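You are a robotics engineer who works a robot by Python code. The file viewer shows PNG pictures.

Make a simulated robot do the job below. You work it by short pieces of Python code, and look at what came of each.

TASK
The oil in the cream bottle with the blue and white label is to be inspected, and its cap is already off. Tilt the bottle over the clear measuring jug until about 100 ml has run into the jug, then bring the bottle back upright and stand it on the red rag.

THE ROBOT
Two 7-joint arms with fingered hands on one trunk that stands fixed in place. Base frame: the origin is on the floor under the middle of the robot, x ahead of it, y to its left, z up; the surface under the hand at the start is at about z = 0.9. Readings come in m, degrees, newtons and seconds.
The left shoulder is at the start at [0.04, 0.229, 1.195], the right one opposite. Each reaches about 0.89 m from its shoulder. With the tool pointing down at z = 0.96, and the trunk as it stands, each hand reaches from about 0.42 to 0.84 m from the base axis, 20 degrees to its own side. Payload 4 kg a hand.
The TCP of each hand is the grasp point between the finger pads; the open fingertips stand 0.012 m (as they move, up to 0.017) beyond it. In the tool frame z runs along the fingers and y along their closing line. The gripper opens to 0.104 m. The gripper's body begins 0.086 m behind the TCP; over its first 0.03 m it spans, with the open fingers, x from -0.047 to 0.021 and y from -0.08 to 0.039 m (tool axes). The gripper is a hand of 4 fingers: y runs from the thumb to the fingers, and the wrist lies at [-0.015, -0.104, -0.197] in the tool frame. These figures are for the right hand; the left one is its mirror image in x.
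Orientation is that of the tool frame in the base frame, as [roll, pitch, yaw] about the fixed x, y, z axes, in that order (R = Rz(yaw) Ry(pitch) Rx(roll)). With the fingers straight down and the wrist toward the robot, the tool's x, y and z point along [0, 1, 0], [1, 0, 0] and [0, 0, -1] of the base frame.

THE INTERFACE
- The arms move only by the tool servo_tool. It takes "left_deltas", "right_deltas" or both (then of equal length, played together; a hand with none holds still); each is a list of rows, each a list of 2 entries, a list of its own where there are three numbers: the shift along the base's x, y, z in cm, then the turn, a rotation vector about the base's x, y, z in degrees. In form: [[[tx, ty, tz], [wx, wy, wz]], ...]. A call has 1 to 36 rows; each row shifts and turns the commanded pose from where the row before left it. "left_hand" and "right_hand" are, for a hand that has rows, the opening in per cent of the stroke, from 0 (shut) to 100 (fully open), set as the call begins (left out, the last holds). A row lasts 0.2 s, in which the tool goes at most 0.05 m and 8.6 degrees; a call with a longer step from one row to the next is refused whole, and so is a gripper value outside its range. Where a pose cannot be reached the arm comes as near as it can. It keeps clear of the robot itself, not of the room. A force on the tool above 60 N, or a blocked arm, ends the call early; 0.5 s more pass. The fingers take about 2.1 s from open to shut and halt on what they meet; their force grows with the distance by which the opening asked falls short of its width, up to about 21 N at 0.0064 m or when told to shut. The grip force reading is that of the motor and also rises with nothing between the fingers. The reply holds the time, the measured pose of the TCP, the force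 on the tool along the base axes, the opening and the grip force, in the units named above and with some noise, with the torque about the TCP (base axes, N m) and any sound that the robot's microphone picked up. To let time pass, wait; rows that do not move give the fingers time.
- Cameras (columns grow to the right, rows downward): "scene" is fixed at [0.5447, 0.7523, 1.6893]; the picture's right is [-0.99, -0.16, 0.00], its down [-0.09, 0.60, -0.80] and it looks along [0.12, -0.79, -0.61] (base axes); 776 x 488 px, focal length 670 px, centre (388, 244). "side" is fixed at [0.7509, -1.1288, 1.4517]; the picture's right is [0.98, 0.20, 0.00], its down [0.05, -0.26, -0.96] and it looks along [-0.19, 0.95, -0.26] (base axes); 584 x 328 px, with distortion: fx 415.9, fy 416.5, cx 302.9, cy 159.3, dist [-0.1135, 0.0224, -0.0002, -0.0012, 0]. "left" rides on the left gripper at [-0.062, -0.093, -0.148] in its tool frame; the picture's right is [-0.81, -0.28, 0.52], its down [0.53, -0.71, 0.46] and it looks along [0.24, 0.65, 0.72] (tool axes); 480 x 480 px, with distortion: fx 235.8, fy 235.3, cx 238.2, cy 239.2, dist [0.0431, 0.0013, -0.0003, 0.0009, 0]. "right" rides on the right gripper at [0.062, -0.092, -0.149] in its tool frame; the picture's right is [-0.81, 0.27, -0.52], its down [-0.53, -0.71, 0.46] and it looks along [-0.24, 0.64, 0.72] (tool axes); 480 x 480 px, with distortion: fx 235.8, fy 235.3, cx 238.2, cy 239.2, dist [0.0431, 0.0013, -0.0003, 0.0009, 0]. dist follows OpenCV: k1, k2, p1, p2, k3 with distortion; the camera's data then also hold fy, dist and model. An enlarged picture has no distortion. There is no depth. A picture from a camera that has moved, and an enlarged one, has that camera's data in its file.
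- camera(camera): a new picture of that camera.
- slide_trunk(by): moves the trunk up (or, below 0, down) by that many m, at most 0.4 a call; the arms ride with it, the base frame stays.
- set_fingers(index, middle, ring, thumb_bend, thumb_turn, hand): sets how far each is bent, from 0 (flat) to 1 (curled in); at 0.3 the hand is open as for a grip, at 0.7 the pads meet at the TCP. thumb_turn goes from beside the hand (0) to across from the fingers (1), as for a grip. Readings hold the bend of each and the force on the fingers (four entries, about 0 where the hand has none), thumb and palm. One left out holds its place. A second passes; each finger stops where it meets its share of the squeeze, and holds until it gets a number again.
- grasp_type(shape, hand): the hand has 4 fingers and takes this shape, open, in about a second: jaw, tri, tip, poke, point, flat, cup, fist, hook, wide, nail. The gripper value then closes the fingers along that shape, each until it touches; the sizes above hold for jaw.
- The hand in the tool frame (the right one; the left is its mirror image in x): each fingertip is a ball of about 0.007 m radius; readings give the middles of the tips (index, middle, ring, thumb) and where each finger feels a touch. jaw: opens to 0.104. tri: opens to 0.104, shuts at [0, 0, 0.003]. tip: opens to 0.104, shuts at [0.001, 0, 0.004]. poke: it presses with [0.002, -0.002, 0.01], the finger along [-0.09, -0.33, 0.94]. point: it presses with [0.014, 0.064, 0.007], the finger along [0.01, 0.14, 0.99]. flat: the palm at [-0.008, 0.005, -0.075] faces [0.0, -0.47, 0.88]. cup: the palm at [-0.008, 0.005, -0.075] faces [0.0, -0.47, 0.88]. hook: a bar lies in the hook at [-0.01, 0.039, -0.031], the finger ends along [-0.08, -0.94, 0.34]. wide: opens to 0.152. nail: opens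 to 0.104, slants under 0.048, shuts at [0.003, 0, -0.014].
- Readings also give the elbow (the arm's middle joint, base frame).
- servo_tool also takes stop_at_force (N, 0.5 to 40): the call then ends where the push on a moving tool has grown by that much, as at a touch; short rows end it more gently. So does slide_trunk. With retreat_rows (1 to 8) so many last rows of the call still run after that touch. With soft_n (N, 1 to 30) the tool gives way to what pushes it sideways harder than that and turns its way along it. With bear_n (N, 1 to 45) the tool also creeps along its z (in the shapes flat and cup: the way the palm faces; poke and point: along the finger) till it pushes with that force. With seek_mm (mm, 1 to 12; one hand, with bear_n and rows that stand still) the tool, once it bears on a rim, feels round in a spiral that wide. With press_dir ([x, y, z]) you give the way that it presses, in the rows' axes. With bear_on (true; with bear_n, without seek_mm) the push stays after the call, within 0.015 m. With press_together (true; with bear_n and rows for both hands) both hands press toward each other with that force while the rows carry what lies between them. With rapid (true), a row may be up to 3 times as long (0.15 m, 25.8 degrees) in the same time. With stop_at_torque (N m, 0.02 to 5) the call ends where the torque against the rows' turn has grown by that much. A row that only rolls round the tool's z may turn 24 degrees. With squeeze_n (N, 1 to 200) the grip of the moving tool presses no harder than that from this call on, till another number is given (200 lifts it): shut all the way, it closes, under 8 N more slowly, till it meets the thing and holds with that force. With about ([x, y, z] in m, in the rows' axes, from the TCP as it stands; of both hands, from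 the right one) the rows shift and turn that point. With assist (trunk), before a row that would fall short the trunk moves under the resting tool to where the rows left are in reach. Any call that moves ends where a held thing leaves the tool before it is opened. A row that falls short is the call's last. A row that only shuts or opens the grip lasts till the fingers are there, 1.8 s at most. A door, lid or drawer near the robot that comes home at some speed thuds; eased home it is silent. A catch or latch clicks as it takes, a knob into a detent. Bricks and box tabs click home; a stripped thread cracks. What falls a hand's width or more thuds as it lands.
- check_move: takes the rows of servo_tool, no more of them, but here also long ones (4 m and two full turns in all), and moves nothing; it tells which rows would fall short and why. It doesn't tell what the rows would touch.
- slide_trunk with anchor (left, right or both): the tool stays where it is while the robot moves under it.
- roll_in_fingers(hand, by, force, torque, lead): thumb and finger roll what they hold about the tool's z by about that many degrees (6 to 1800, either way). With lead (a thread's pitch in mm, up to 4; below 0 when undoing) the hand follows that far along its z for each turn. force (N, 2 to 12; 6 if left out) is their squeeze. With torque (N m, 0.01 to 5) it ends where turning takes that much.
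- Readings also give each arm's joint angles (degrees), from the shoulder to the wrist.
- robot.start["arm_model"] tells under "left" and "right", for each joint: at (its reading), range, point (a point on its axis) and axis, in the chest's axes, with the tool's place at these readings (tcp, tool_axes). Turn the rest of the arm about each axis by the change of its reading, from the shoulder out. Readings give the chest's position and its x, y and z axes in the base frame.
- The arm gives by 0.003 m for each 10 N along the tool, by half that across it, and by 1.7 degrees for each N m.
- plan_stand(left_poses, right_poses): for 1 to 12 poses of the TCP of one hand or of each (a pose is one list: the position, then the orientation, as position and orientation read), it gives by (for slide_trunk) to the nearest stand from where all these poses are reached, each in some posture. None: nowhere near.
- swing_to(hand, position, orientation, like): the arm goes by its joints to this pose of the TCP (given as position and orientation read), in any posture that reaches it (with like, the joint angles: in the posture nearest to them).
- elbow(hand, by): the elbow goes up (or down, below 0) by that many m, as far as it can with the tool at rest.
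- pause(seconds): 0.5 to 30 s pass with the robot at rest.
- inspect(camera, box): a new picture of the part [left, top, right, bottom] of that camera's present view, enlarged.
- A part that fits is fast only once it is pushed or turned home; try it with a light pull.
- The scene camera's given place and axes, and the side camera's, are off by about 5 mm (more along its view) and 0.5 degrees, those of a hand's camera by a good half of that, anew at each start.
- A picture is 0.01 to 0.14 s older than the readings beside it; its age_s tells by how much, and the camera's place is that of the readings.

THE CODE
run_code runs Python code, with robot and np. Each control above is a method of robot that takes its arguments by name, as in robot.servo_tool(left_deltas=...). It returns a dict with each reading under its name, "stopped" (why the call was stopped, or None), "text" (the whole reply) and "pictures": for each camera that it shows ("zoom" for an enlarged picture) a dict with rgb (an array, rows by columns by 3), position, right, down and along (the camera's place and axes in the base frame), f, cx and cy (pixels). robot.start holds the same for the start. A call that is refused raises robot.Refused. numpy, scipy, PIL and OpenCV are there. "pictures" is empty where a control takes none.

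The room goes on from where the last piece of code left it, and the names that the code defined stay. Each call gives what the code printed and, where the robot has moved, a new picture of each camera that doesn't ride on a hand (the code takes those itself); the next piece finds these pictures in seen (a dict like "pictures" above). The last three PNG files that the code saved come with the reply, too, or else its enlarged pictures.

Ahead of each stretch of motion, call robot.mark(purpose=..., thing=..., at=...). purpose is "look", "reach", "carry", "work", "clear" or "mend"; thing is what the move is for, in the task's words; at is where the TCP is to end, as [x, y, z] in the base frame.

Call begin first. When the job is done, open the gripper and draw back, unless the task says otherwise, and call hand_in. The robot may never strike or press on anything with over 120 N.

Request:
begin()

```text
The code runs in /workdir/runs/start0.
clock: 0.0
left_position: [0.4214, 0.2776, 1.2648]
left_orientation: [180.0, 0.0, 90.2]
left_ft_force: [-0.2, 0.6, -0.8]
left_torque: [0.0, -0.03, 0.04]
left_grip_width: 0.1037
left_gripper_force: 0.0
left_shape: jaw
left_bend: [0.3, 0.3, 0.3, 0.3, 0.97]
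left_finger forces: [0.1, 0.0, 0.1, 0.0, 0.0, 0.1]
left_fingertips: [[-0.0057, 0.0581, 0.002], [0.0114, 0.059, 0.0041], [0.0278, 0.0592, -0.0007], [0.0003, -0.0591, 0.0018]]
left_joint angles: [-5.4, 121.8, 43.3, 120.9, 107.5, -74.9, 50.7]
left_elbow: [0.0809, 0.5099, 1.3894]
right_position: [0.5637, -0.21, 1.2685]
right_orientation: [-179.9, 0.0, 90.0]
right_ft_force: [-0.6, -0.5, 1.0]
right_torque: [-0.01, -0.02, 0.05]
right_grip_width: 0.1038
right_gripper_force: 0.0
right_shape: jaw
right_bend: [0.3, 0.3, 0.3, 0.3, 0.97]
right_finger forces: [0.1, 0.0, 0.0, 0.1, 0.1, 0.1]
right_fingertips: [[0.0063, 0.058, 0.0036], [-0.0112, 0.059, 0.004], [-0.0275, 0.0588, 0.0001], [-0.0007, -0.0586, 0.0023]]
right_joint angles: [127.0, 45.1, -93.0, 96.2, -91.0, 86.6, -128.8]
right_elbow: [0.2491, -0.4534, 1.3526]
trunk travel left (down, up): [-0.4, 0.107]
chest position: [0.0174, -0.0013, 1.1949]
chest axes: [[0.9999, 0.0, -0.0134], [0.0, 1.0, 0.0], [0.0134, 0.0, 0.9999]]
at 0 s; pictures: scene, side
```

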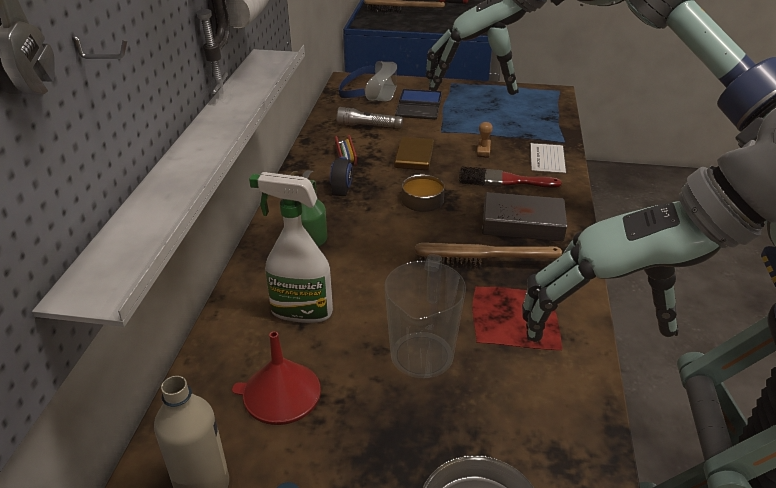

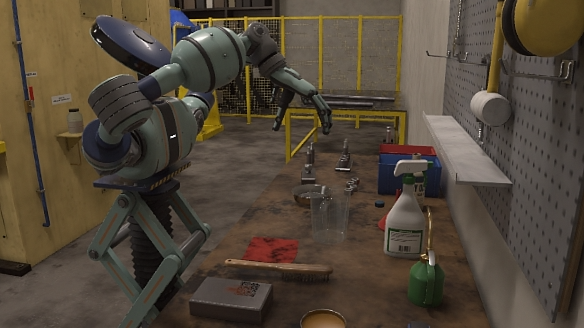

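```python
import json
from PIL import Image
print(robot.start.keys())
print(robot.start['arm_model'])
for k,v in robot.start['pictures'].items():
    print(k,{a:(b if a!='rgb' else b.shape) for a,b in v.items()})
def sv(p,name,scale=1):
    im=Image.fromarray(p['rgb'])
    if scale!=1: im=im.resize((int(im.width*scale),int(im.height*scale)),Image.LANCZOS)
    im.save(name)
L0=robot.camera(camera='left'); R0=robot.camera(camera='right')
sv(L0['pictures']['left'],'l.png',2); sv(R0['pictures']['right'],'r.png',2)
sv(robot.start['pictures']['scene'],'s.png',2)
print({a:b for a,b in L0['pictures']['left'].items() if a!='rgb'})
```

```text
dict_keys(['stopped', 'text', 'clock', 'left_position', 'left_orientation', 'left_ft_force', 'left_torque', 'left_grip_width', 'left_gripper_force', 'left_shape', 'left_bend', 'left_finger forces', 'left_fingertips', 'left_joint angles', 'left_elbow', 'right_position', 'right_orientation', 'right_ft_force', 'right_torque', 'right_grip_width', 'right_gripper_force', 'right_shape', 'right_bend', 'right_finger forces', 'right_fingertips', 'right_joint angles', 'right_elbow', 'trunk travel left (down, up)', 'chest position', 'chest axes', 'pictures', 'arm_model'])
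{'left': {'at': [-5.42, 121.77, 43.26, 120.94, 107.47, -74.94, 50.67], 'range': [[-66.0, 170.0], [-23.0, 147.0], [-147.0, 147.0], [2.0, 144.0], [-164.0, 164.0], [-115.0, 115.0], [-172.0, 172.0]], 'point': [[0.024, 0.1579, 0.0007], [0.024, 0.2289, 0.0007], [0.0284, 0.3168, 0.0549], [0.0622, 0.5108, 0.1973], [0.1401, 0.452, 0.2371], [0.2777, 0.2918, 0.2752], [0.312, 0.2919, 0.2322]], 'axis': [[0.0, -1.0, 0.0], [0.9967, 0.0, -0.0811], [-0.0427, -0.8502, -0.5247], [0.6328, 0.3834, -0.6727], [-0.6411, 0.7466, -0.1776], [-0.604, -0.6337, -0.4833], [-0.6237, -0.0016, 0.7817]], 'slides': [False, False, False, False, False, False, False], 'tcp': [0.3875, 0.2772, 0.0809], 'tool_axes': [[-0.001, 1.0, 0.0013], [0.9996, 0.001, 0.0277], [0.0277, 0.0013, -0.9996]]}, 'right': {'at': [127.05, 45.05, -93.04, 96.25, -90.96, 86.6, -128.78], 'range': [[-66.0, 170.0], [-23.0, 147.0], [-147.0, 147.0], [2.0, 144.0], [-164.0, 164.0], [-115.0, 115.0], [-172.0, 172.0]], 'point': [[0.024, -0.1579, 0.0007], [0.024, -0.2289, 0.0007], [0.0816, -0.3021, 0.0455], [0.2342, -0.4513, 0.1618], [0.3062, -0.3918, 0.2107], [0.4192, -0.2248, 0.2841], [0.4534, -0.2249, 0.2411]], 'axis': [[0.0, -1.0, 0.0], [0.6131, 0.0, -0.79], [0.5581, -0.7078, 0.4331], [-0.5826, 0.0375, 0.8119], [0.5266, 0.7783, 0.3419], [-0.6093, 0.6261, -0.4867], [0.623, -0.0018, -0.7822]], 'slides': [False, False, False, False, False, False, False], 'tcp': [0.5289, -0.2102, 0.0897], 'tool_axes': [[0.0008, 1.0, -0.0016], [0.9996, -0.0008, 0.0268], [0.0268, -0.0016, -0.9996]]}}
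scene {'position': array([0.5447, 0.7523, 1.6893]), 'right': array([-0.9878, -0.1556,  0.    ]), 'down': array([-0.0942,  0.5979, -0.796 ]), 'along': array([ 0.1239, -0.7863, -0.6053]), 'f': 670.4, 'cx': 388.0, 'cy': 244.0, 'age_s': 0.033, 'rgb': (488, 776, 3)}
right {'position': array([ 0.4703, -0.1467,  1.4163]), 'right': array([ 0.2749, -0.8086,  0.5201]), 'down': array([-0.7132, -0.5342, -0.4537]), 'along': array([ 0.6447, -0.2462, -0.7236]), 'f': 235.8, 'cx': 238.2, 'cy': 239.2, 'fy': 235.3, 'dist': array([ 0.0431,  0.0013, -0.0003,  0.0009,  0.    ]), 'model': 'radial', 'age_s': 0.026, 'rgb': (480, 480, 3)}
left {'position': array([0.3286, 0.214 , 1.4136]), 'right': array([-0.2733, -0.8101, -0.5187]), 'down': array([-0.7126,  0.5327, -0.4565]), 'along': array([ 0.6461,  0.2449, -0.723 ]), 'f': 235.8, 'cx': 238.2, 'cy': 239.2, 'fy': 235.3, 'dist': array([ 0.0431,  0.0013, -0.0003,  0.0009,  0.    ]), 'model': 'radial', 'age_s': 0.031, 'rgb': (480, 480, 3)}
side {'position': array([ 0.7509, -1.1288,  1.4517]), 'right': array([0.9807, 0.1956, 0.    ]), 'down': array([ 0.0513, -0.2573, -0.965 ]), 'along': array([-0.1887,  0.9463, -0.2623]), 'f': 415.9, 'cx': 302.9, 'cy': 159.3, 'fy': 416.5, 'dist': array([-0.1135,  0.0224, -0.0002, -0.0012,  0.    ]), 'model': 'radial', 'age_s': 0.033, 'rgb': (328, 584, 3)}
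{'position': array([0.3286, 0.214 , 1.4136]), 'right': array([-0.2733, -0.8101, -0.5187]), 'down': array([-0.7126,  0.5327, -0.4565]), 'along': array([ 0.6461,  0.2449, -0.723 ]), 'f': 235.8, 'cx': 238.2, 'cy': 239.2, 'fy': 235.3, 'dist': array([ 0.0431,  0.0013, -0.0003,  0.0009,  0.    ]), 'model': 'radial', 'age_s': 0.031}
at 0 s; pictures: l.png, r.png, s.png
```

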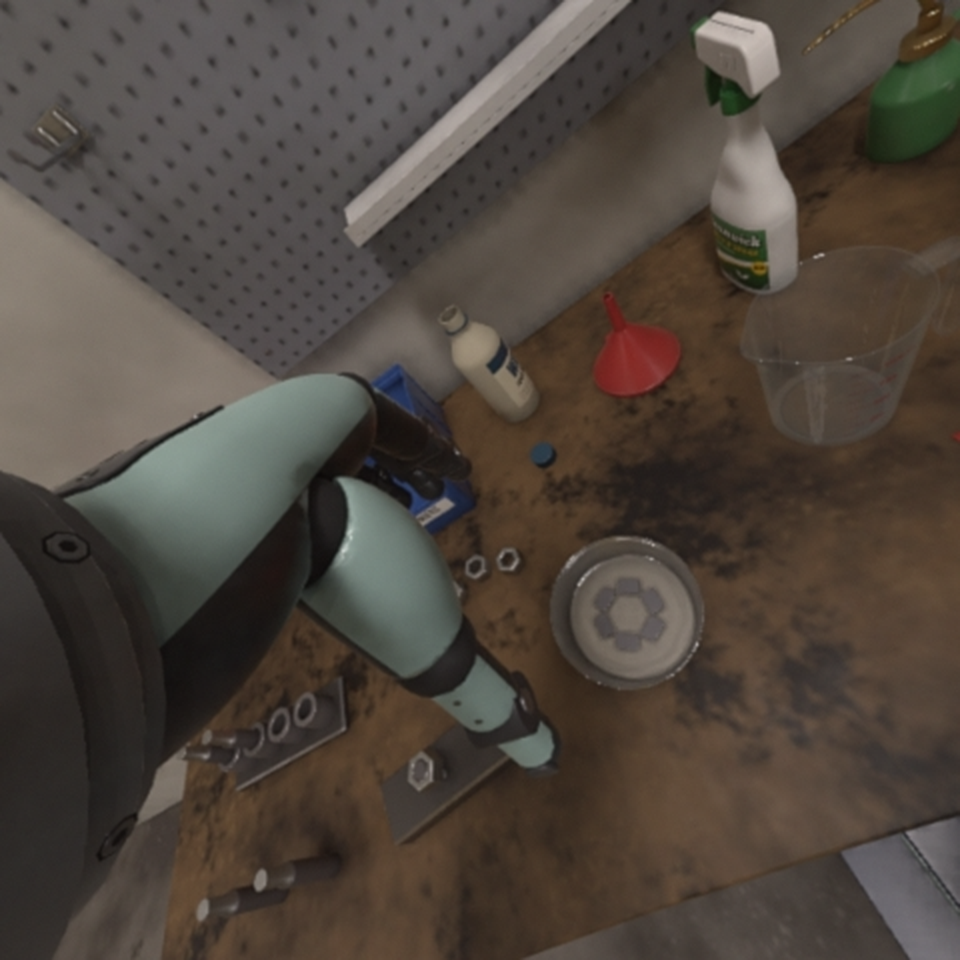

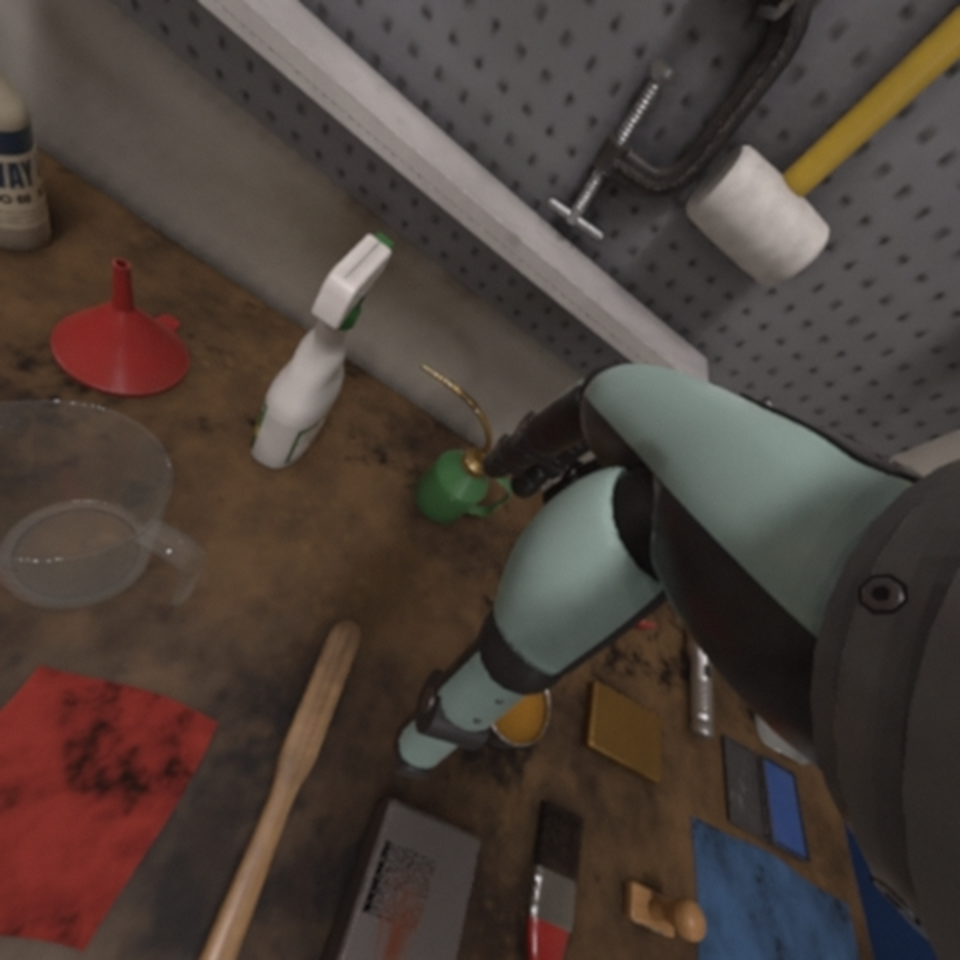

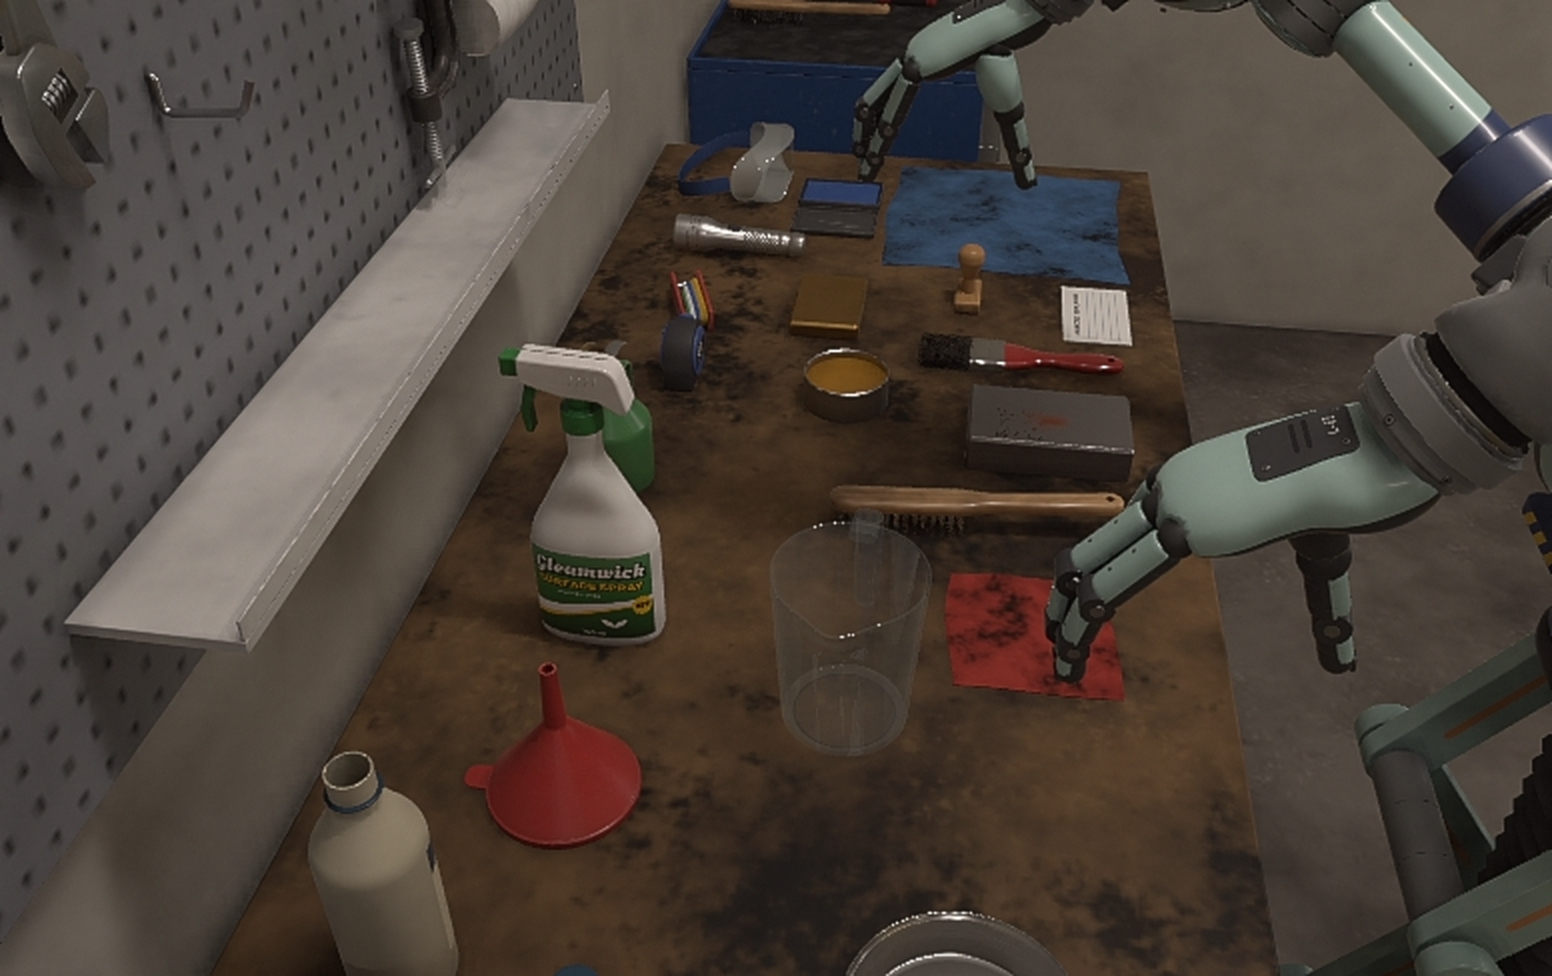

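```python
Z={}
def zoom(cam,box,name):
    r=robot.inspect(camera=cam,box=box)
    p=r['pictures']['zoom']; Z[name]=p
    sv(p,name+'.png')
    print(name,p['rgb'].shape,{a:b for a,b in p.items() if a!='rgb'})
    return p
zoom('scene',[360,240,500,390],'sj')
zoom('side',[290,165,370,250],'dj')
zoom('scene',[120,360,260,488],'sb')
```

```text
sj (488, 776, 3) {'position': array([0.5447, 0.7523, 1.6893]), 'right': array([-0.9878, -0.1556,  0.    ]), 'down': array([-0.0942,  0.5979, -0.796 ]), 'along': array([ 0.1239, -0.7863, -0.6053]), 'f': 2181.0, 'cx': 251.4, 'cy': 13.0, 'age_s': 0.033}
dj (327, 584, 3) {'position': array([ 0.7509, -1.1288,  1.4517]), 'right': array([0.9807, 0.1956, 0.    ]), 'down': array([ 0.0513, -0.2573, -0.965 ]), 'along': array([-0.1887,  0.9463, -0.2623]), 'f': 1589.5, 'cx': 187.2, 'cy': -21.9, 'age_s': 0.033}
sb (488, 776, 3) {'position': array([0.5447, 0.7523, 1.6893]), 'right': array([-0.9878, -0.1556,  0.    ]), 'down': array([-0.0942,  0.5979, -0.796 ]), 'along': array([ 0.1239, -0.7863, -0.6053]), 'f': 2555.8, 'cx': 1142.9, 'cy': -442.2, 'age_s': 0.033}
at 0 s; pictures: sj.png, dj.png, sb.png
```

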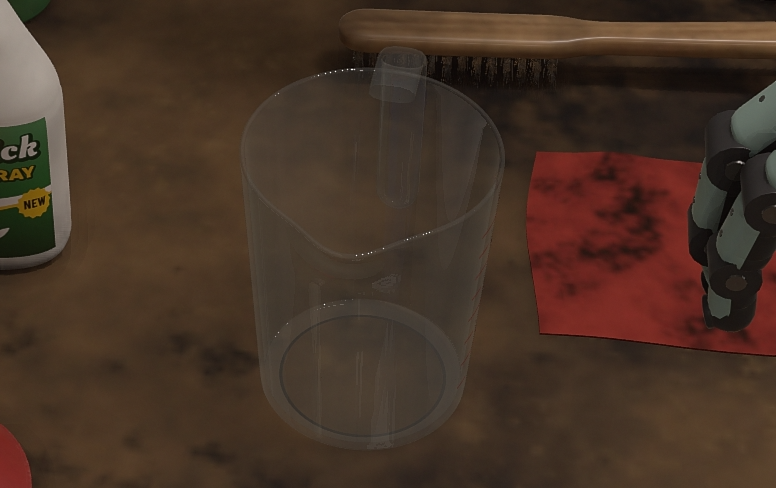

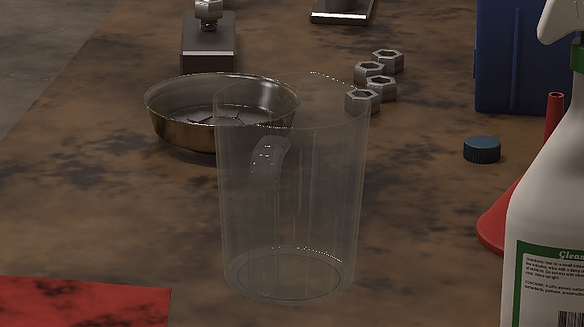

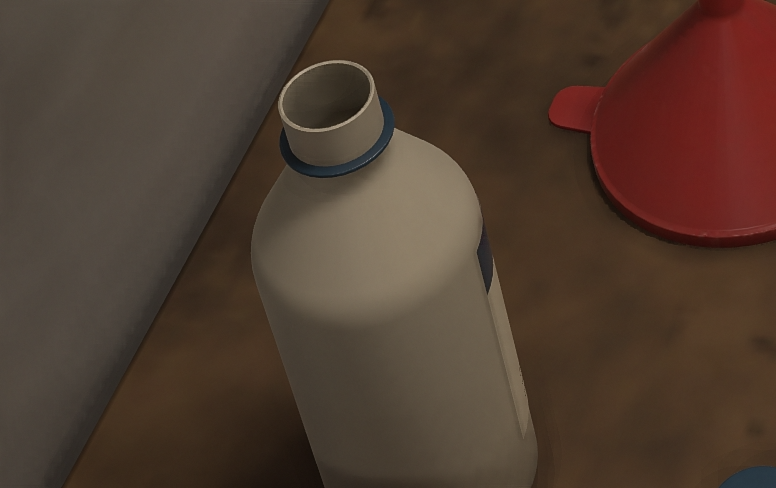

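```python
zoom('left',[205,140,295,240],'lb')
zoom('left',[360,110,480,230],'lj')
zoom('right',[0,180,140,320],'rj')
```

```text
lb (480, 480, 3) {'position': array([0.3286, 0.214 , 1.4136]), 'right': array([-0.2733, -0.8101, -0.5187]), 'down': array([-0.7126,  0.5327, -0.4565]), 'along': array([ 0.6461,  0.2449, -0.723 ]), 'f': 1138.8, 'cx': 183.3, 'cy': 476.1, 'age_s': 0.031}
lj (480, 480, 3) {'position': array([0.3286, 0.214 , 1.4136]), 'right': array([-0.2733, -0.8101, -0.5187]), 'down': array([-0.7126,  0.5327, -0.4565]), 'along': array([ 0.6461,  0.2449, -0.723 ]), 'f': 963.2, 'cx': -473.1, 'cy': 515.8, 'age_s': 0.031}
rj (480, 480, 3) {'position': array([ 0.4703, -0.1467,  1.4163]), 'right': array([ 0.2749, -0.8086,  0.5201]), 'down': array([-0.7132, -0.5342, -0.4537]), 'along': array([ 0.6447, -0.2462, -0.7236]), 'f': 815.3, 'cx': 804.1, 'cy': 202.9, 'age_s': 0.026}
at 0 s; pictures: lb.png, lj.png, rj.png
```

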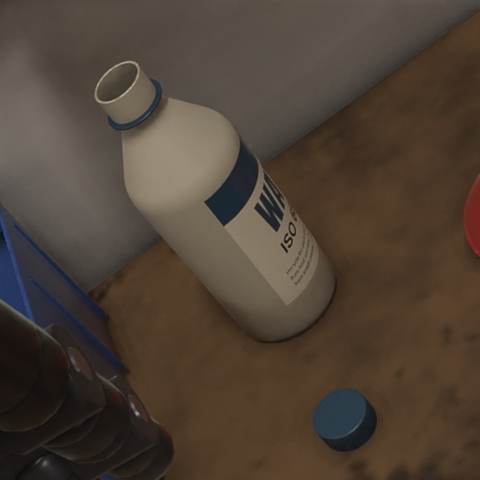

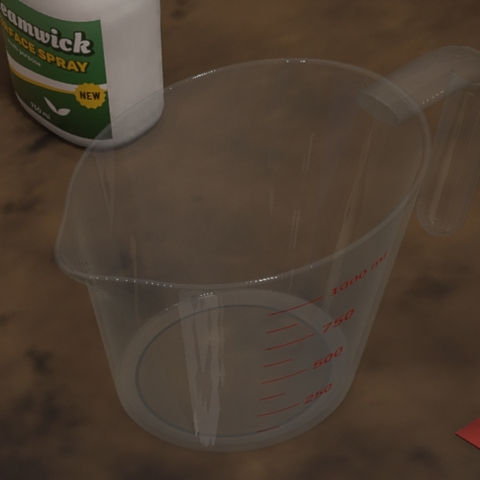

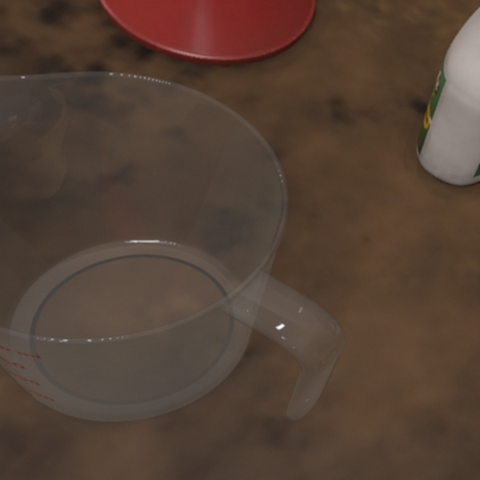

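```python
zoom('right',[0,20,110,130],'rb')
zoom('side',[350,135,460,270],'db')
zoom('side',[225,190,365,290],'dr')
```

```text
rb (480, 480, 3) {'position': array([ 0.4703, -0.1467,  1.4163]), 'right': array([ 0.2749, -0.8086,  0.5201]), 'down': array([-0.7132, -0.5342, -0.4537]), 'along': array([ 0.6447, -0.2462, -0.7236]), 'f': 1073.3, 'cx': 1036.5, 'cy': 954.6, 'age_s': 0.026}
db (327, 584, 3) {'position': array([ 0.7509, -1.1288,  1.4517]), 'right': array([0.9807, 0.1956, 0.    ]), 'down': array([ 0.0513, -0.2573, -0.965 ]), 'along': array([-0.1887,  0.9463, -0.2623]), 'f': 985.3, 'cx': 44.9, 'cy': 58.5, 'age_s': 0.033}
dr (327, 584, 3) {'position': array([ 0.7509, -1.1288,  1.4517]), 'right': array([0.9807, 0.1956, 0.    ]), 'down': array([ 0.0513, -0.2573, -0.965 ]), 'along': array([-0.1887,  0.9463, -0.2623]), 'f': 1337.7, 'cx': 317.5, 'cy': -98.8, 'age_s': 0.033}
at 0 s; pictures: rb.png, db.png, dr.png
```

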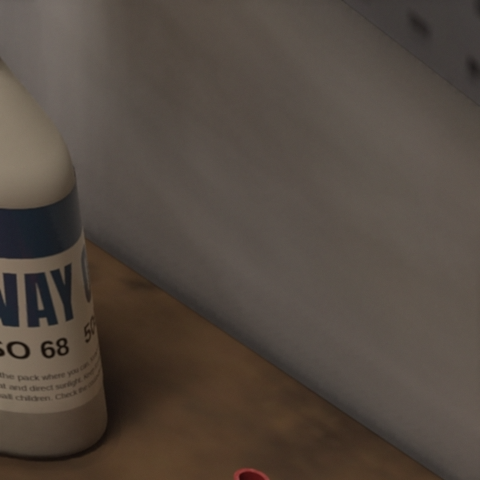

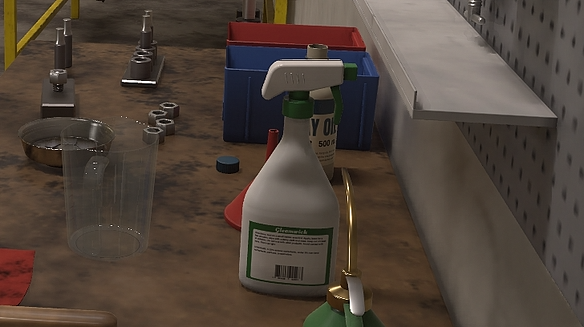

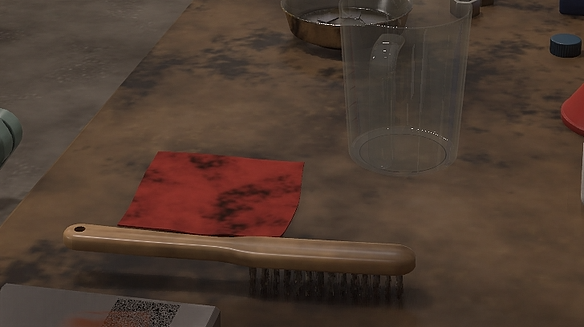

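```python
import cv2
from scipy.spatial.transform import Rotation as Rot
from scipy.optimize import least_squares
np.set_printoptions(precision=4,suppress=True)
def ray(p,u,v):
    if 'dist' in p and p.get('dist') is not None:
        K=np.array([[p['f'],0,p['cx']],[0,p.get('fy',p['f']),p['cy']],[0,0,1]])
        x,y=cv2.undistortPoints(np.array([[[u,v]]],float),K,np.array(p['dist']))[0,0]
    else:
        x=(u-p['cx'])/p['f']; y=(v-p['cy'])/p['f']
    d=x*np.array(p['right'])+y*np.array(p['down'])+np.array(p['along'])
    return np.array(p['position']),d/np.linalg.norm(d)
def proj(p,P):
    P=np.atleast_2d(P)-np.array(p['position'])
    X=np.stack([P@p['right'],P@p['down'],P@p['along']],1)
    x=X[:,0]/X[:,2]; y=X[:,1]/X[:,2]
    if 'dist' in p and p.get('dist') is not None:
        k1,k2,p1,p2,k3=p['dist']; r2=x*x+y*y
        s=1+k1*r2+k2*r2*r2+k3*r2**3
        x,y=x*s+2*p1*x*y+p2*(r2+2*x*x), y*s+p1*(r2+2*y*y)+2*p2*x*y
    return np.stack([p['f']*x+p['cx'],p.get('fy',p['f'])*y+p['cy']],1)
def onz(p,u,v,z):
    o,d=ray(p,u,v); return o+d*(z-o[2])/d[2]
def tri(*obs):
    A=np.zeros((3,3));b=np.zeros(3);rs=[]
    for p,u,v in obs:
        o,d=ray(p,u,v);M=np.eye(3)-np.outer(d,d);A+=M;b+=M@o;rs.append((o,M))
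    P=np.linalg.solve(A,b)
    return P,[round(float(np.linalg.norm(M@(P-o)))*1000,1) for o,M in rs]
S0=robot.start['pictures']['scene'];D0=robot.start['pictures']['side']
Lp=L0['pictures']['left'];Rp=R0['pictures']['right']
print('mouth',tri((Z['sb'],326,95),(Z['lb'],117,82),(Z['db'],317.5,46)))
print('funnel tip',tri((S0,274,334),(Lp,304.5,148),(Z['rb'],251,475),(Z['db'],274,130)))
print('cap top',tri((Z['lb'],341,415),(Z['dj'],482,142)))
print('jug bottom',tri((Z['sj'],363,375),(Z['lj'],234,371),(Z['rj'],132,329),(Z['dj'],289,276)))
print('spout',tri((Z['sj'],354,257),(Z['lj'],58,265)))
print('rag corner a',tri((S0,474.5,287),(Rp,108,361),(Z['dr'],283,236)))
print('rag corner b',tri((Z['sj'],540,334),(Rp,21,333.5),(Z['dr'],304,163),(Z['lj'],457,434)))
print('rag corner c',tri((S0,562,349),(Z['dr'],158,152)))
```

```text
mouth (array([0.8665, 0.2809, 1.0979]), [3.0, 3.2, 2.6])
funnel tip (array([0.8055, 0.1118, 1.023 ]), [3.6, 2.2, 3.2, 4.8])
cap top (array([0.7475, 0.2817, 0.9168]), [1.6, 1.6])
jug bottom (array([0.6047, 0.0008, 0.8971]), [4.1, 1.3, 5.1, 4.7])
spout (array([0.6083, 0.0748, 1.0448]), [2.4, 2.4])
rag corner a (array([ 0.5306, -0.176 ,  0.9004]), [4.2, 5.6, 3.6])
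rag corner b (array([ 0.5207, -0.0404,  0.8977]), [3.7, 5.7, 4.2, 1.0])
rag corner c (array([ 0.3841, -0.0409,  0.9001]), [1.4, 1.4])
at 0 s; pictures: none, as the robot has not moved
```

```python
def fitcirc(p,pts,z):
    P=np.array([onz(p,u,v,z) for u,v in pts])[:,:2]
    A=np.c_[2*P,np.ones(len(P))];s=np.linalg.lstsq(A,(P**2).sum(1),rcond=None)[0]
    r=np.sqrt(s[2]+s[0]**2+s[1]**2)
    return s[:2],round(r,4),np.round(np.linalg.norm(P-s[:2],axis=1)-r,4)
print('mouth scene',fitcirc(Z['sb'],[(279,106),(300,72),(340,60),(373,80),(360,114),(315,132),(290,125)],1.098))
print('mouth left',fitcirc(Z['lb'],[(95,95),(106,72),(128,61),(139,68),(128,91),(106,104)],1.098))
print('base left',fitcirc(Z['lb'],[(250,337),(272,342),(300,333),(325,312),(336,285)],0.9))
print('base right',fitcirc(Z['rb'],[(0,455),(40,459),(80,452),(104,436)],0.9))
for z in (1.04,1.045,1.05):
  print(z,'jug rim scene',fitcirc(Z['sj'],[(242,150),(260,105),(310,76),(360,68),(440,83),(490,120),(504,160),(485,200),(255,190)],z))
  print('jug rim left',fitcirc(Z['lj'],[(90,150),(160,90),(220,67),(290,58),(360,68),(415,102),(430,150),(400,215),(330,260),(250,283)],z))
  print('jug rim right',fitcirc(Z['rj'],[(130,75),(200,94),(260,140),(287,200),(270,260),(230,300),(150,333),(70,341)],z))
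print('jug base scene',fitcirc(Z['sj'],[(261,380),(290,430),(360,449),(430,430),(464,385)],0.9))
print('jug base left',fitcirc(Z['lj'],[(116,385),(150,432),(220,451),(300,433),(350,390)],0.9))
print('jug inner scene',fitcirc(Z['sj'],[(280,375),(310,328),(363,315),(420,332),(445,375),(420,420),(363,436),(305,420)],0.903))
print('jug inner left',fitcirc(Z['lj'],[(137,375),(170,325),(250,304),(320,330),(328,375),(280,423),(210,436),(160,418)],0.903))
for n,uv in dict(a=(474.5,287),b=(476,343),c=(562,349),d=(555,293)).items(): print(n,onz(S0,*uv,0.9))
print('wall',[onz(S0,*uv,0.9) for uv in [(107,488),(200,312),(332,72)]])
print('bench front',[onz(S0,*uv,0.9) for uv in [(639,488),(575,86)]])
print('shelf corner',tri((S0,122,324),(Lp,179,123)), tri((S0,33,313),(Lp,195,140)))
print('bin', [onz(Lp,u/2,v/2,0.9) for u,v in [(474,505),(430,532),(447,405)]], tri((Lp,199,182),(Z['db'],378,75)))
print('bin db',[onz(Z['db'],u,v,0.9) for u,v in [(223,144),(372,150)]])
print('bowl',tri((Lp,313,305),(Z['dj'],221,100)))
print('funnel base',fitcirc(S0,[(243,388),(260,415),(285,421),(310,410),(320,388)],0.9))
print('spray top',tri((S0,285,176),(Lp,366,14),(Z['db'],305,62)))
print('spray base',[onz(S0,*uv,0.9) for uv in [(272,316),(300,323),(331,316)]])
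```

```text
mouth scene (array([0.8658, 0.2849]), np.float64(0.0138), array([-0.0001, -0.    ,  0.0001, -0.    , -0.0001,  0.0001, -0.    ]))
mouth left (array([0.8651, 0.2778]), np.float64(0.0141), array([-0.0006,  0.0004, -0.0001, -0.    , -0.0001,  0.0004]))
base left (array([0.8693, 0.2782]), np.float64(0.0355), array([ 0.0001, -0.0001, -0.0003,  0.0004, -0.0002]))
base right (array([0.8625, 0.2751]), np.float64(0.0383), array([-0.0001,  0.0001, -0.0001,  0.    ]))
1.04 jug rim scene (array([0.6077, 0.0017]), np.float64(0.0595), array([-0.0006,  0.0003,  0.0002, -0.    , -0.0004, -0.    ,  0.0004,
       -0.0002,  0.0002]))
jug rim left (array([ 0.6076, -0.0014]), np.float64(0.0599), array([-0.0011,  0.0007,  0.0009,  0.0001, -0.0006, -0.0006, -0.0005,
        0.001 ,  0.0003, -0.0002]))
jug rim right (array([ 0.6042, -0.0032]), np.float64(0.0591), array([ 0.0005,  0.0001, -0.0011,  0.    ,  0.0005,  0.0006, -0.0003,
       -0.0003]))
1.045 jug rim scene (array([0.6072, 0.0075]), np.float64(0.059), array([-0.0006,  0.0003,  0.0002, -0.    , -0.0004, -0.    ,  0.0004,
       -0.0002,  0.0002]))
jug rim left (array([0.6039, 0.0015]), np.float64(0.0591), array([-0.001 ,  0.0007,  0.0009,  0.0001, -0.0006, -0.0006, -0.0005,
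        0.001 ,  0.0003, -0.0002]))
jug rim right (array([ 0.6024, -0.0051]), np.float64(0.0583), array([ 0.0005,  0.0001, -0.0011,  0.    ,  0.0005,  0.0006, -0.0003,
       -0.0003]))
1.05 jug rim scene (array([0.6067, 0.0133]), np.float64(0.0585), array([-0.0005,  0.0003,  0.0002, -0.    , -0.0004, -0.    ,  0.0004,
       -0.0002,  0.0002]))
jug rim left (array([0.6002, 0.0044]), np.float64(0.0583), array([-0.001 ,  0.0007,  0.0009,  0.0001, -0.0006, -0.0006, -0.0005,
        0.0009,  0.0003, -0.0002]))
jug rim right (array([ 0.6007, -0.007 ]), np.float64(0.0575), array([ 0.0005,  0.0001, -0.0011,  0.    ,  0.0005,  0.0006, -0.0003,
       -0.0003]))
jug base scene (array([0.6079, 0.0065]), np.float64(0.0501), array([-0.0009,  0.0015, -0.0005, -0.0009,  0.0007]))
jug base left (array([0.6064, 0.0005]), np.float64(0.0504), array([-0.0001,  0.    ,  0.0002, -0.0003,  0.0002]))
jug inner scene (array([0.6067, 0.0105]), np.float64(0.0404), array([-0.0002, -0.0006, -0.0002,  0.0008, -0.    , -0.0005, -0.0004,
        0.001 ]))
jug inner left (array([0.604 , 0.0023]), np.float64(0.0404), array([-0.0002, -0.0002, -0.0001,  0.0009, -0.0006, -0.0006,  0.0007,
        0.0002]))
a [ 0.5332 -0.1713  0.9   ]
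b [ 0.5232 -0.0322  0.9   ]
c [ 0.3855 -0.0403  0.9   ]
d [ 0.3912 -0.1772  0.9   ]
wall [array([0.9889, 0.3083, 0.9   ]), array([ 0.995 , -0.0324,  0.9   ]), array([ 0.9985, -1.0714,  0.9   ])]
bench front [array([0.2976, 0.1994, 0.9   ]), array([ 0.3001, -1.0818,  0.9   ])]
shelf corner (array([0.8848, 0.312 , 1.2182]), [0.7, 0.7]) (array([0.9872, 0.3064, 1.1623]), [39.7, 39.7])
bin [array([0.7466, 0.4061, 0.9   ]), array([0.7485, 0.4873, 0.9   ]), array([0.9703, 0.3901, 0.9   ])] (array([0.9675, 0.3991, 1.0273]), [2.6, 2.6])
bin db [array([0.7398, 0.4007, 0.9   ]), array([0.9729, 0.4191, 0.9   ])]
bowl (array([0.5003, 0.2792, 0.9417]), [2.8, 2.8])
funnel base (array([0.8078, 0.1107]), np.float64(0.0584), array([ 0.0016, -0.0034,  0.0016,  0.0016, -0.0015]))
spray top (array([ 0.8266, -0.0677,  1.1675]), [2.2, 2.0, 1.6])
spray base [array([ 0.87 , -0.042,  0.9  ]), array([ 0.8184, -0.0328,  0.9   ]), array([ 0.7707, -0.0576,  0.9   ])]
at 0 s; pictures: none, as the robot has not moved
```

```python
zoom('scene',[510,130,776,350],'sh')
zoom('left',[160,60,250,150],'lshelf')
zoom('side',[400,100,540,200],'dshelf')
F=[]
for i in range(12):
    r=robot.camera(camera='side');F.append(r['left_ft_force']+r['left_torque'])
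print(np.array(F),r['clock'])
```

```text
sh (488, 776, 3) {'position': array([0.5447, 0.7523, 1.6893]), 'right': array([-0.9878, -0.1556,  0.    ]), 'down': array([-0.0942,  0.5979, -0.796 ]), 'along': array([ 0.1239, -0.7863, -0.6053]), 'f': 1487.0, 'cx': -84.7, 'cy': 252.9, 'age_s': 0.033}
lshelf (480, 480, 3) {'position': array([0.3286, 0.214 , 1.4136]), 'right': array([-0.2733, -0.8101, -0.5187]), 'down': array([-0.7126,  0.5327, -0.4565]), 'along': array([ 0.6461,  0.2449, -0.723 ]), 'f': 1269.9, 'cx': 417.1, 'cy': 949.8, 'age_s': 0.031}
dshelf (327, 584, 3) {'position': array([ 0.7509, -1.1288,  1.4517]), 'right': array([0.9807, 0.1956, 0.    ]), 'down': array([ 0.0513, -0.2573, -0.965 ]), 'along': array([-0.1887,  0.9463, -0.2623]), 'f': 1307.5, 'cx': -250.7, 'cy': 194.0, 'age_s': 0.033}
Traceback (most recent call last):
  File "code7", line 6, in <module>
    r=robot.camera(camera='side');F.append(r['left_ft_force']+r['left_torque'])
                                           ~^^^^^^^^^^^^^^^^^
KeyError: 'left_ft_force'
at 0 s; pictures: sh.png, lshelf.png, dshelf.png
```

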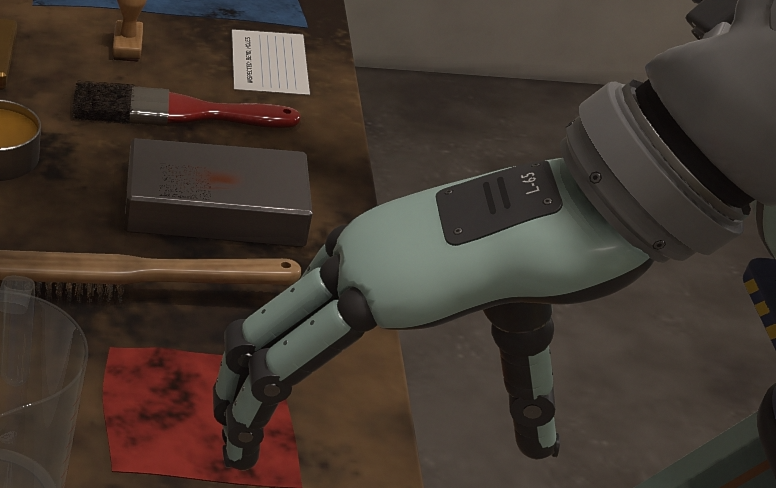

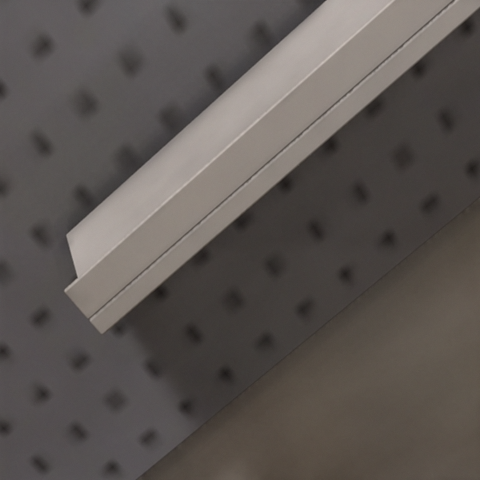

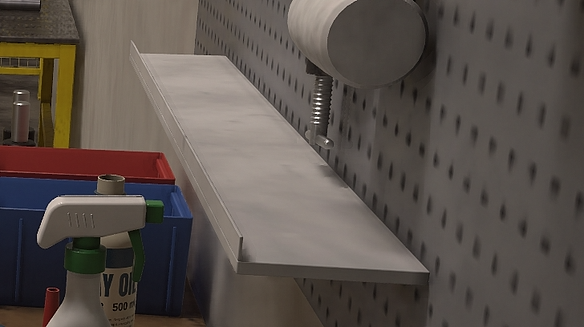

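```python
def ony(p,u,v,y):
    o,d=ray(p,u,v); return o+d*(y-o[1])/d[1]
def RofE(e): return Rot.from_euler('xyz',e,degrees=True).as_matrix()
st=robot.start
P0=np.array(st['left_position']);RR0=RofE(st['left_orientation'])
for n,uv,y in [('knuckle',(358,308),0.312),('pip',(271,388),0.313),('dip',(246,437),0.312),('tip',(241,457),0.3056),('th1',(521,322),0.2776),('th2',(532,411),0.286),('thtip',(537,445),0.2776)]:
    print(n,RR0.T@(ony(Z['sh'],*uv,y)-P0))
AM=st['arm_model']
def fk(q,side='left',chest=None,axes=None,full=False):
    m=AM[side];R=np.eye(3);t=np.zeros(3);pts=[]
    for i in range(7):
        a=np.array(m['axis'][i]);a=a/np.linalg.norm(a);p=np.array(m['point'][i])
        pts.append(R@p+t)
        Ri=Rot.from_rotvec(a*np.radians(q[i]-m['at'][i])).as_matrix()
        t=t+R@(p-Ri@p);R=R@Ri
    tcp=R@np.array(m['tcp'])+t;Rt=R@np.array(m['tool_axes']).T
    C=np.array(st['chest position'] if chest is None else chest);A=np.array(st['chest axes'] if axes is None else axes).T
    if full: return C+A@tcp,A@Rt,[C+A@p for p in pts]
    return C+A@tcp,A@Rt
q0=np.array(st['left_joint angles'])
print(fk(q0,full=True),P0,RR0)
rng=np.array(AM['left']['range'])
def ik(P,R,qi,chest=None,w=0.002,qref=None):
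    qref=qi if qref is None else qref
    def f(q):
        p,r=fk(q,chest=chest)
        return np.r_[(p-P)*10,Rot.from_matrix(r@R.T).as_rotvec(),w*np.radians(q-qref)]
    s=least_squares(f,np.clip(qi,rng[:,0]+2.01,rng[:,1]-2.01),bounds=(rng[:,0]+2,rng[:,1]-2))
    return s.x,np.linalg.norm(s.fun[:3])/10,np.degrees(np.linalg.norm(s.fun[3:6]))
def Rside(psi):
    c,s=np.cos(np.radians(psi)),np.sin(np.radians(psi))
    return np.array([[0,0,-1],[-s,c,0],[c,s,0]]).T
B=np.array([0.866,0.279])
for dz in (0,-0.1):
  for psi in (-10,-20,-30,-40):
    R=Rside(psi);P=np.r_[B,0.995]+0.02*R[:,2]
    ch=np.array(st['chest position'])+[0,0,dz]
    q=q0.copy()
    for s in np.linspace(0,1,15)[1:]:
        Ri=Rot.from_rotvec(s*Rot.from_matrix(R@RR0.T).as_rotvec()).as_matrix()@RR0
        q,e1,e2=ik(P0+s*(P-P0),Ri,q,ch)
    pts=fk(q,chest=ch,full=True)[2]
    print(dz,psi,q.round(0),round(e1,4),round(e2,1),pts[3],pts[5])
```

```text
knuckle [ 0.0343  0.0291 -0.0796]
pip [ 0.0352  0.0543 -0.0375]
dip [ 0.0342  0.0601 -0.0096]
tip [0.0278 0.0596 0.0078]
th1 [ 0.0001 -0.0401 -0.0535]
th2 [ 0.0086 -0.0519 -0.0158]
thtip [ 0.0002 -0.0614  0.0097]
(array([0.406 , 0.2756, 1.2712]), array([[-0.001 ,  0.9999,  0.0156],
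       [ 1.    ,  0.0011,  0.0003],
       [ 0.0003,  0.0156, -0.9999]]), [array([0.0414, 0.1566, 1.1953]), array([0.0414, 0.2276, 1.1953]), array([0.0465, 0.3155, 1.2495]), array([0.0822, 0.5094, 1.3915]), array([0.1606, 0.4506, 1.4304]), array([0.2986, 0.2904, 1.4668]), array([0.3324, 0.2905, 1.4234])]) [0.4214 0.2776 1.2648] [[-0.0035  1.      0.    ]
 [ 1.      0.0035  0.    ]
 [ 0.      0.     -1.    ]]
0 -10 [-64. 145.  35.  75.  52. -20. 170.] 0.1226 41.5 [0.3149 0.4109 1.301 ] [0.5916 0.3352 1.1662]
0 -20 [-64. 145.  35.  75.  50. -17. 170.] 0.1218 36.9 [0.3149 0.4111 1.3008] [0.5915 0.338  1.1645]
0 -30 [-64. 145.  34.  74.  49. -15. 170.] 0.1208 33.5 [0.3148 0.4113 1.3006] [0.5915 0.341  1.1628]
0 -40 [-64. 145.  33.  74.  47. -12. 170.] 0.1196 31.7 [0.3148 0.4115 1.3004] [0.5915 0.3442 1.1613]
-0.1 -10 [-64. 145.  43.  71.  47. -24. 170.] 0.0839 34.6 [0.3154 0.4083 1.2041] [0.6055 0.3224 1.1096]
-0.1 -20 [-64. 145.  42.  71.  46. -20. 170.] 0.0824 29.7 [0.3154 0.4086 1.2037] [0.6063 0.3274 1.1075]
-0.1 -30 [-64. 145.  41.  70.  45. -16. 170.] 0.0809 26.0 [0.3153 0.4088 1.2034] [0.607  0.3328 1.1054]
-0.1 -40 [-64. 145.  40.  69.  45. -13. 170.] 0.0795 23.8 [0.3153 0.4091 1.203 ] [0.6078 0.3386 1.1035]
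at 0 s; pictures: none, as the robot has not moved
```

```python
CH=np.array([0.0318,0.0,1.1947]);AX=Rot.from_rotvec([0,0.0277,0]).as_matrix().T
_fk=fk
def fk(q,side='left',chest=None,axes=None,full=False):
    return _fk(q,side,CH if chest is None else chest,AX if axes is None else axes,full)
print(fk(q0)[0],P0)
def rz(a): return Rot.from_rotvec([0,0,np.radians(a)]).as_matrix()
PITCH=10
def Rg(psi): return Rside(psi)@Rot.from_rotvec([0,np.radians(PITCH),0]).as_matrix()
ZC=-0.013; HG=0.092
psi0=-22
R=Rg(psi0);Pg=np.r_[B,0.9+HG]-ZC*R[:,2]
rs=np.random.RandomState(0);sols=[]
for i in range(60):
    qi=rng[:,0]+rs.rand(7)*(rng[:,1]-rng[:,0])
    q,e1,e2=ik(Pg,R,qi,w=0.0005)
    if e1<0.001 and e2<0.3: sols.append(q)
sols.sort(key=lambda q:(np.sign(q[5]),q[2]))
for q in sols:
    pts=fk(q,full=True)[2];print(q.round(0),pts[3],pts[5])
```

```text
[0.4215 0.2769 1.2654] [0.4214 0.2776 1.2648]
[  92.   16. -145.   47.    8.  -40. -137.] [0.3927 0.3047 1.177 ] [0.6563 0.2512 1.0092]
[  92.   16. -145.   47.    8.  -40. -137.] [0.3927 0.3047 1.177 ] [0.6563 0.2512 1.0092]
[  81.   24. -109.   47.   -7.  -40. -159.] [0.3765 0.3402 1.1286] [0.6563 0.2512 1.0092]
[  75.   25.  -93.   47.  -13.  -39. -169.] [0.3684 0.345  1.1032] [0.6563 0.2512 1.0092]
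[  74.   25.  -91.   47.  -13.  -39. -170.] [0.3676 0.345  1.1006] [0.6563 0.2512 1.0092]
[  74.   25.  -91.   47.  -13.  -39. -170.] [0.3676 0.345  1.1006] [0.6563 0.2512 1.0092]
[  74.   25.  -91.   47.  -13.  -39. -170.] [0.3676 0.345  1.1006] [0.6563 0.2512 1.0092]
[  74.   25.  -91.   47.  -13.  -39. -170.] [0.3676 0.345  1.1006] [0.6563 0.2512 1.0092]
[  74.   25.  -91.   47.  -13.  -39. -170.] [0.3676 0.345  1.1006] [0.6563 0.2512 1.0092]
[  74.   25.  -91.   47.  -13.  -39. -170.] [0.3676 0.345  1.1006] [0.6563 0.2512 1.0092]
[ 62.  22. -58.  47. -25. -35. 170.] [0.3523 0.3316 1.0493] [0.6563 0.2512 1.0092]
[ 62.  22. -58.  47. -25. -35. 170.] [0.3523 0.3316 1.0493] [0.6563 0.2512 1.0092]
[ 57.  17. -40.  47. -31. -31. 158.] [0.3457 0.3122 1.0255] [0.6563 0.2512 1.0092]
[ 51.   2.  -1.  47. -41. -21. 127.] [0.3396 0.2433 0.9977] [0.6563 0.2512 1.0093]
[ 51.   1.   3.  47. -41. -20. 123.] [0.3398 0.2365 0.9976] [0.6563 0.2512 1.0093]
[ 52.  -4.  16.  47. -40. -16. 109.] [0.3419 0.2112 1.0013] [0.6563 0.2512 1.0093]
[ 53.  -8.  26.  47. -36. -13.  95.] [0.3446 0.1934 1.0079] [0.6563 0.2512 1.0093]
[ 60. -16.  52.  47.  -5.  -9.  38.] [0.3553 0.1559 1.0381] [0.6563 0.2512 1.0093]
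[ 62. -17.  58.  47.   5.  -9.  23.] [0.3581 0.1502 1.0464] [0.6563 0.2512 1.0093]
[ 65. -19.  66.  47.  17. -10.   3.] [0.3619 0.1441 1.058 ] [0.6563 0.2512 1.0093]
[ 66. -19.  69.  47.  21. -10.  -3.] [0.3633 0.1424 1.0622] [0.6563 0.2512 1.0093]
[ 68. -20.  75.  47.  28. -11. -15.] [0.3665 0.1392 1.0722] [0.6563 0.2512 1.0092]
[ 92. -11. 145.  47.  35. -28. -88.] [0.3975 0.1784 1.1771] [0.6563 0.2512 1.0092]
[ 69.  24. -78.  47. 162.  38.   2.] [0.3613 0.3433 1.08  ] [0.6563 0.2512 1.0093]
[ 69.  24. -77.  47. 162.  38.   1.] [0.3607 0.3428 1.0778] [0.6563 0.2512 1.0093]
[ 65.  23. -67.  47. 158.  36.  -5.] [0.3561 0.3381 1.0625] [0.6563 0.2512 1.0093]
[ 52.  10. -19.  47. 143.  26. -38.] [0.3404 0.2779 1.0046] [0.6563 0.2512 1.0092]
[ 51.   3.  -2.  47. 140.  21. -52.] [0.3395 0.2463 0.9978] [0.6563 0.2512 1.0092]
[ 51.   1.   4.  47. 139.  20. -58.] [0.3399 0.2347 0.9977] [0.6563 0.2512 1.0092]
[ 52.  -6.  20.  47. 141.  15. -76.] [0.3428 0.2044 1.0034] [0.6563 0.2512 1.0092]
[ 53.  -7.  23.  47. 143.  14. -81.] [0.3439 0.1974 1.0061] [0.6563 0.2512 1.0092]
[  82.  -19.  112.   47. -139.   20.  119.] [0.3846 0.1427 1.1314] [0.6563 0.2512 1.0093]
[  87.  -16.  126.   47. -141.   24.  107.] [0.391  0.1547 1.1535] [0.6563 0.2512 1.0093]
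at 0 s; pictures: none, as the robot has not moved
```

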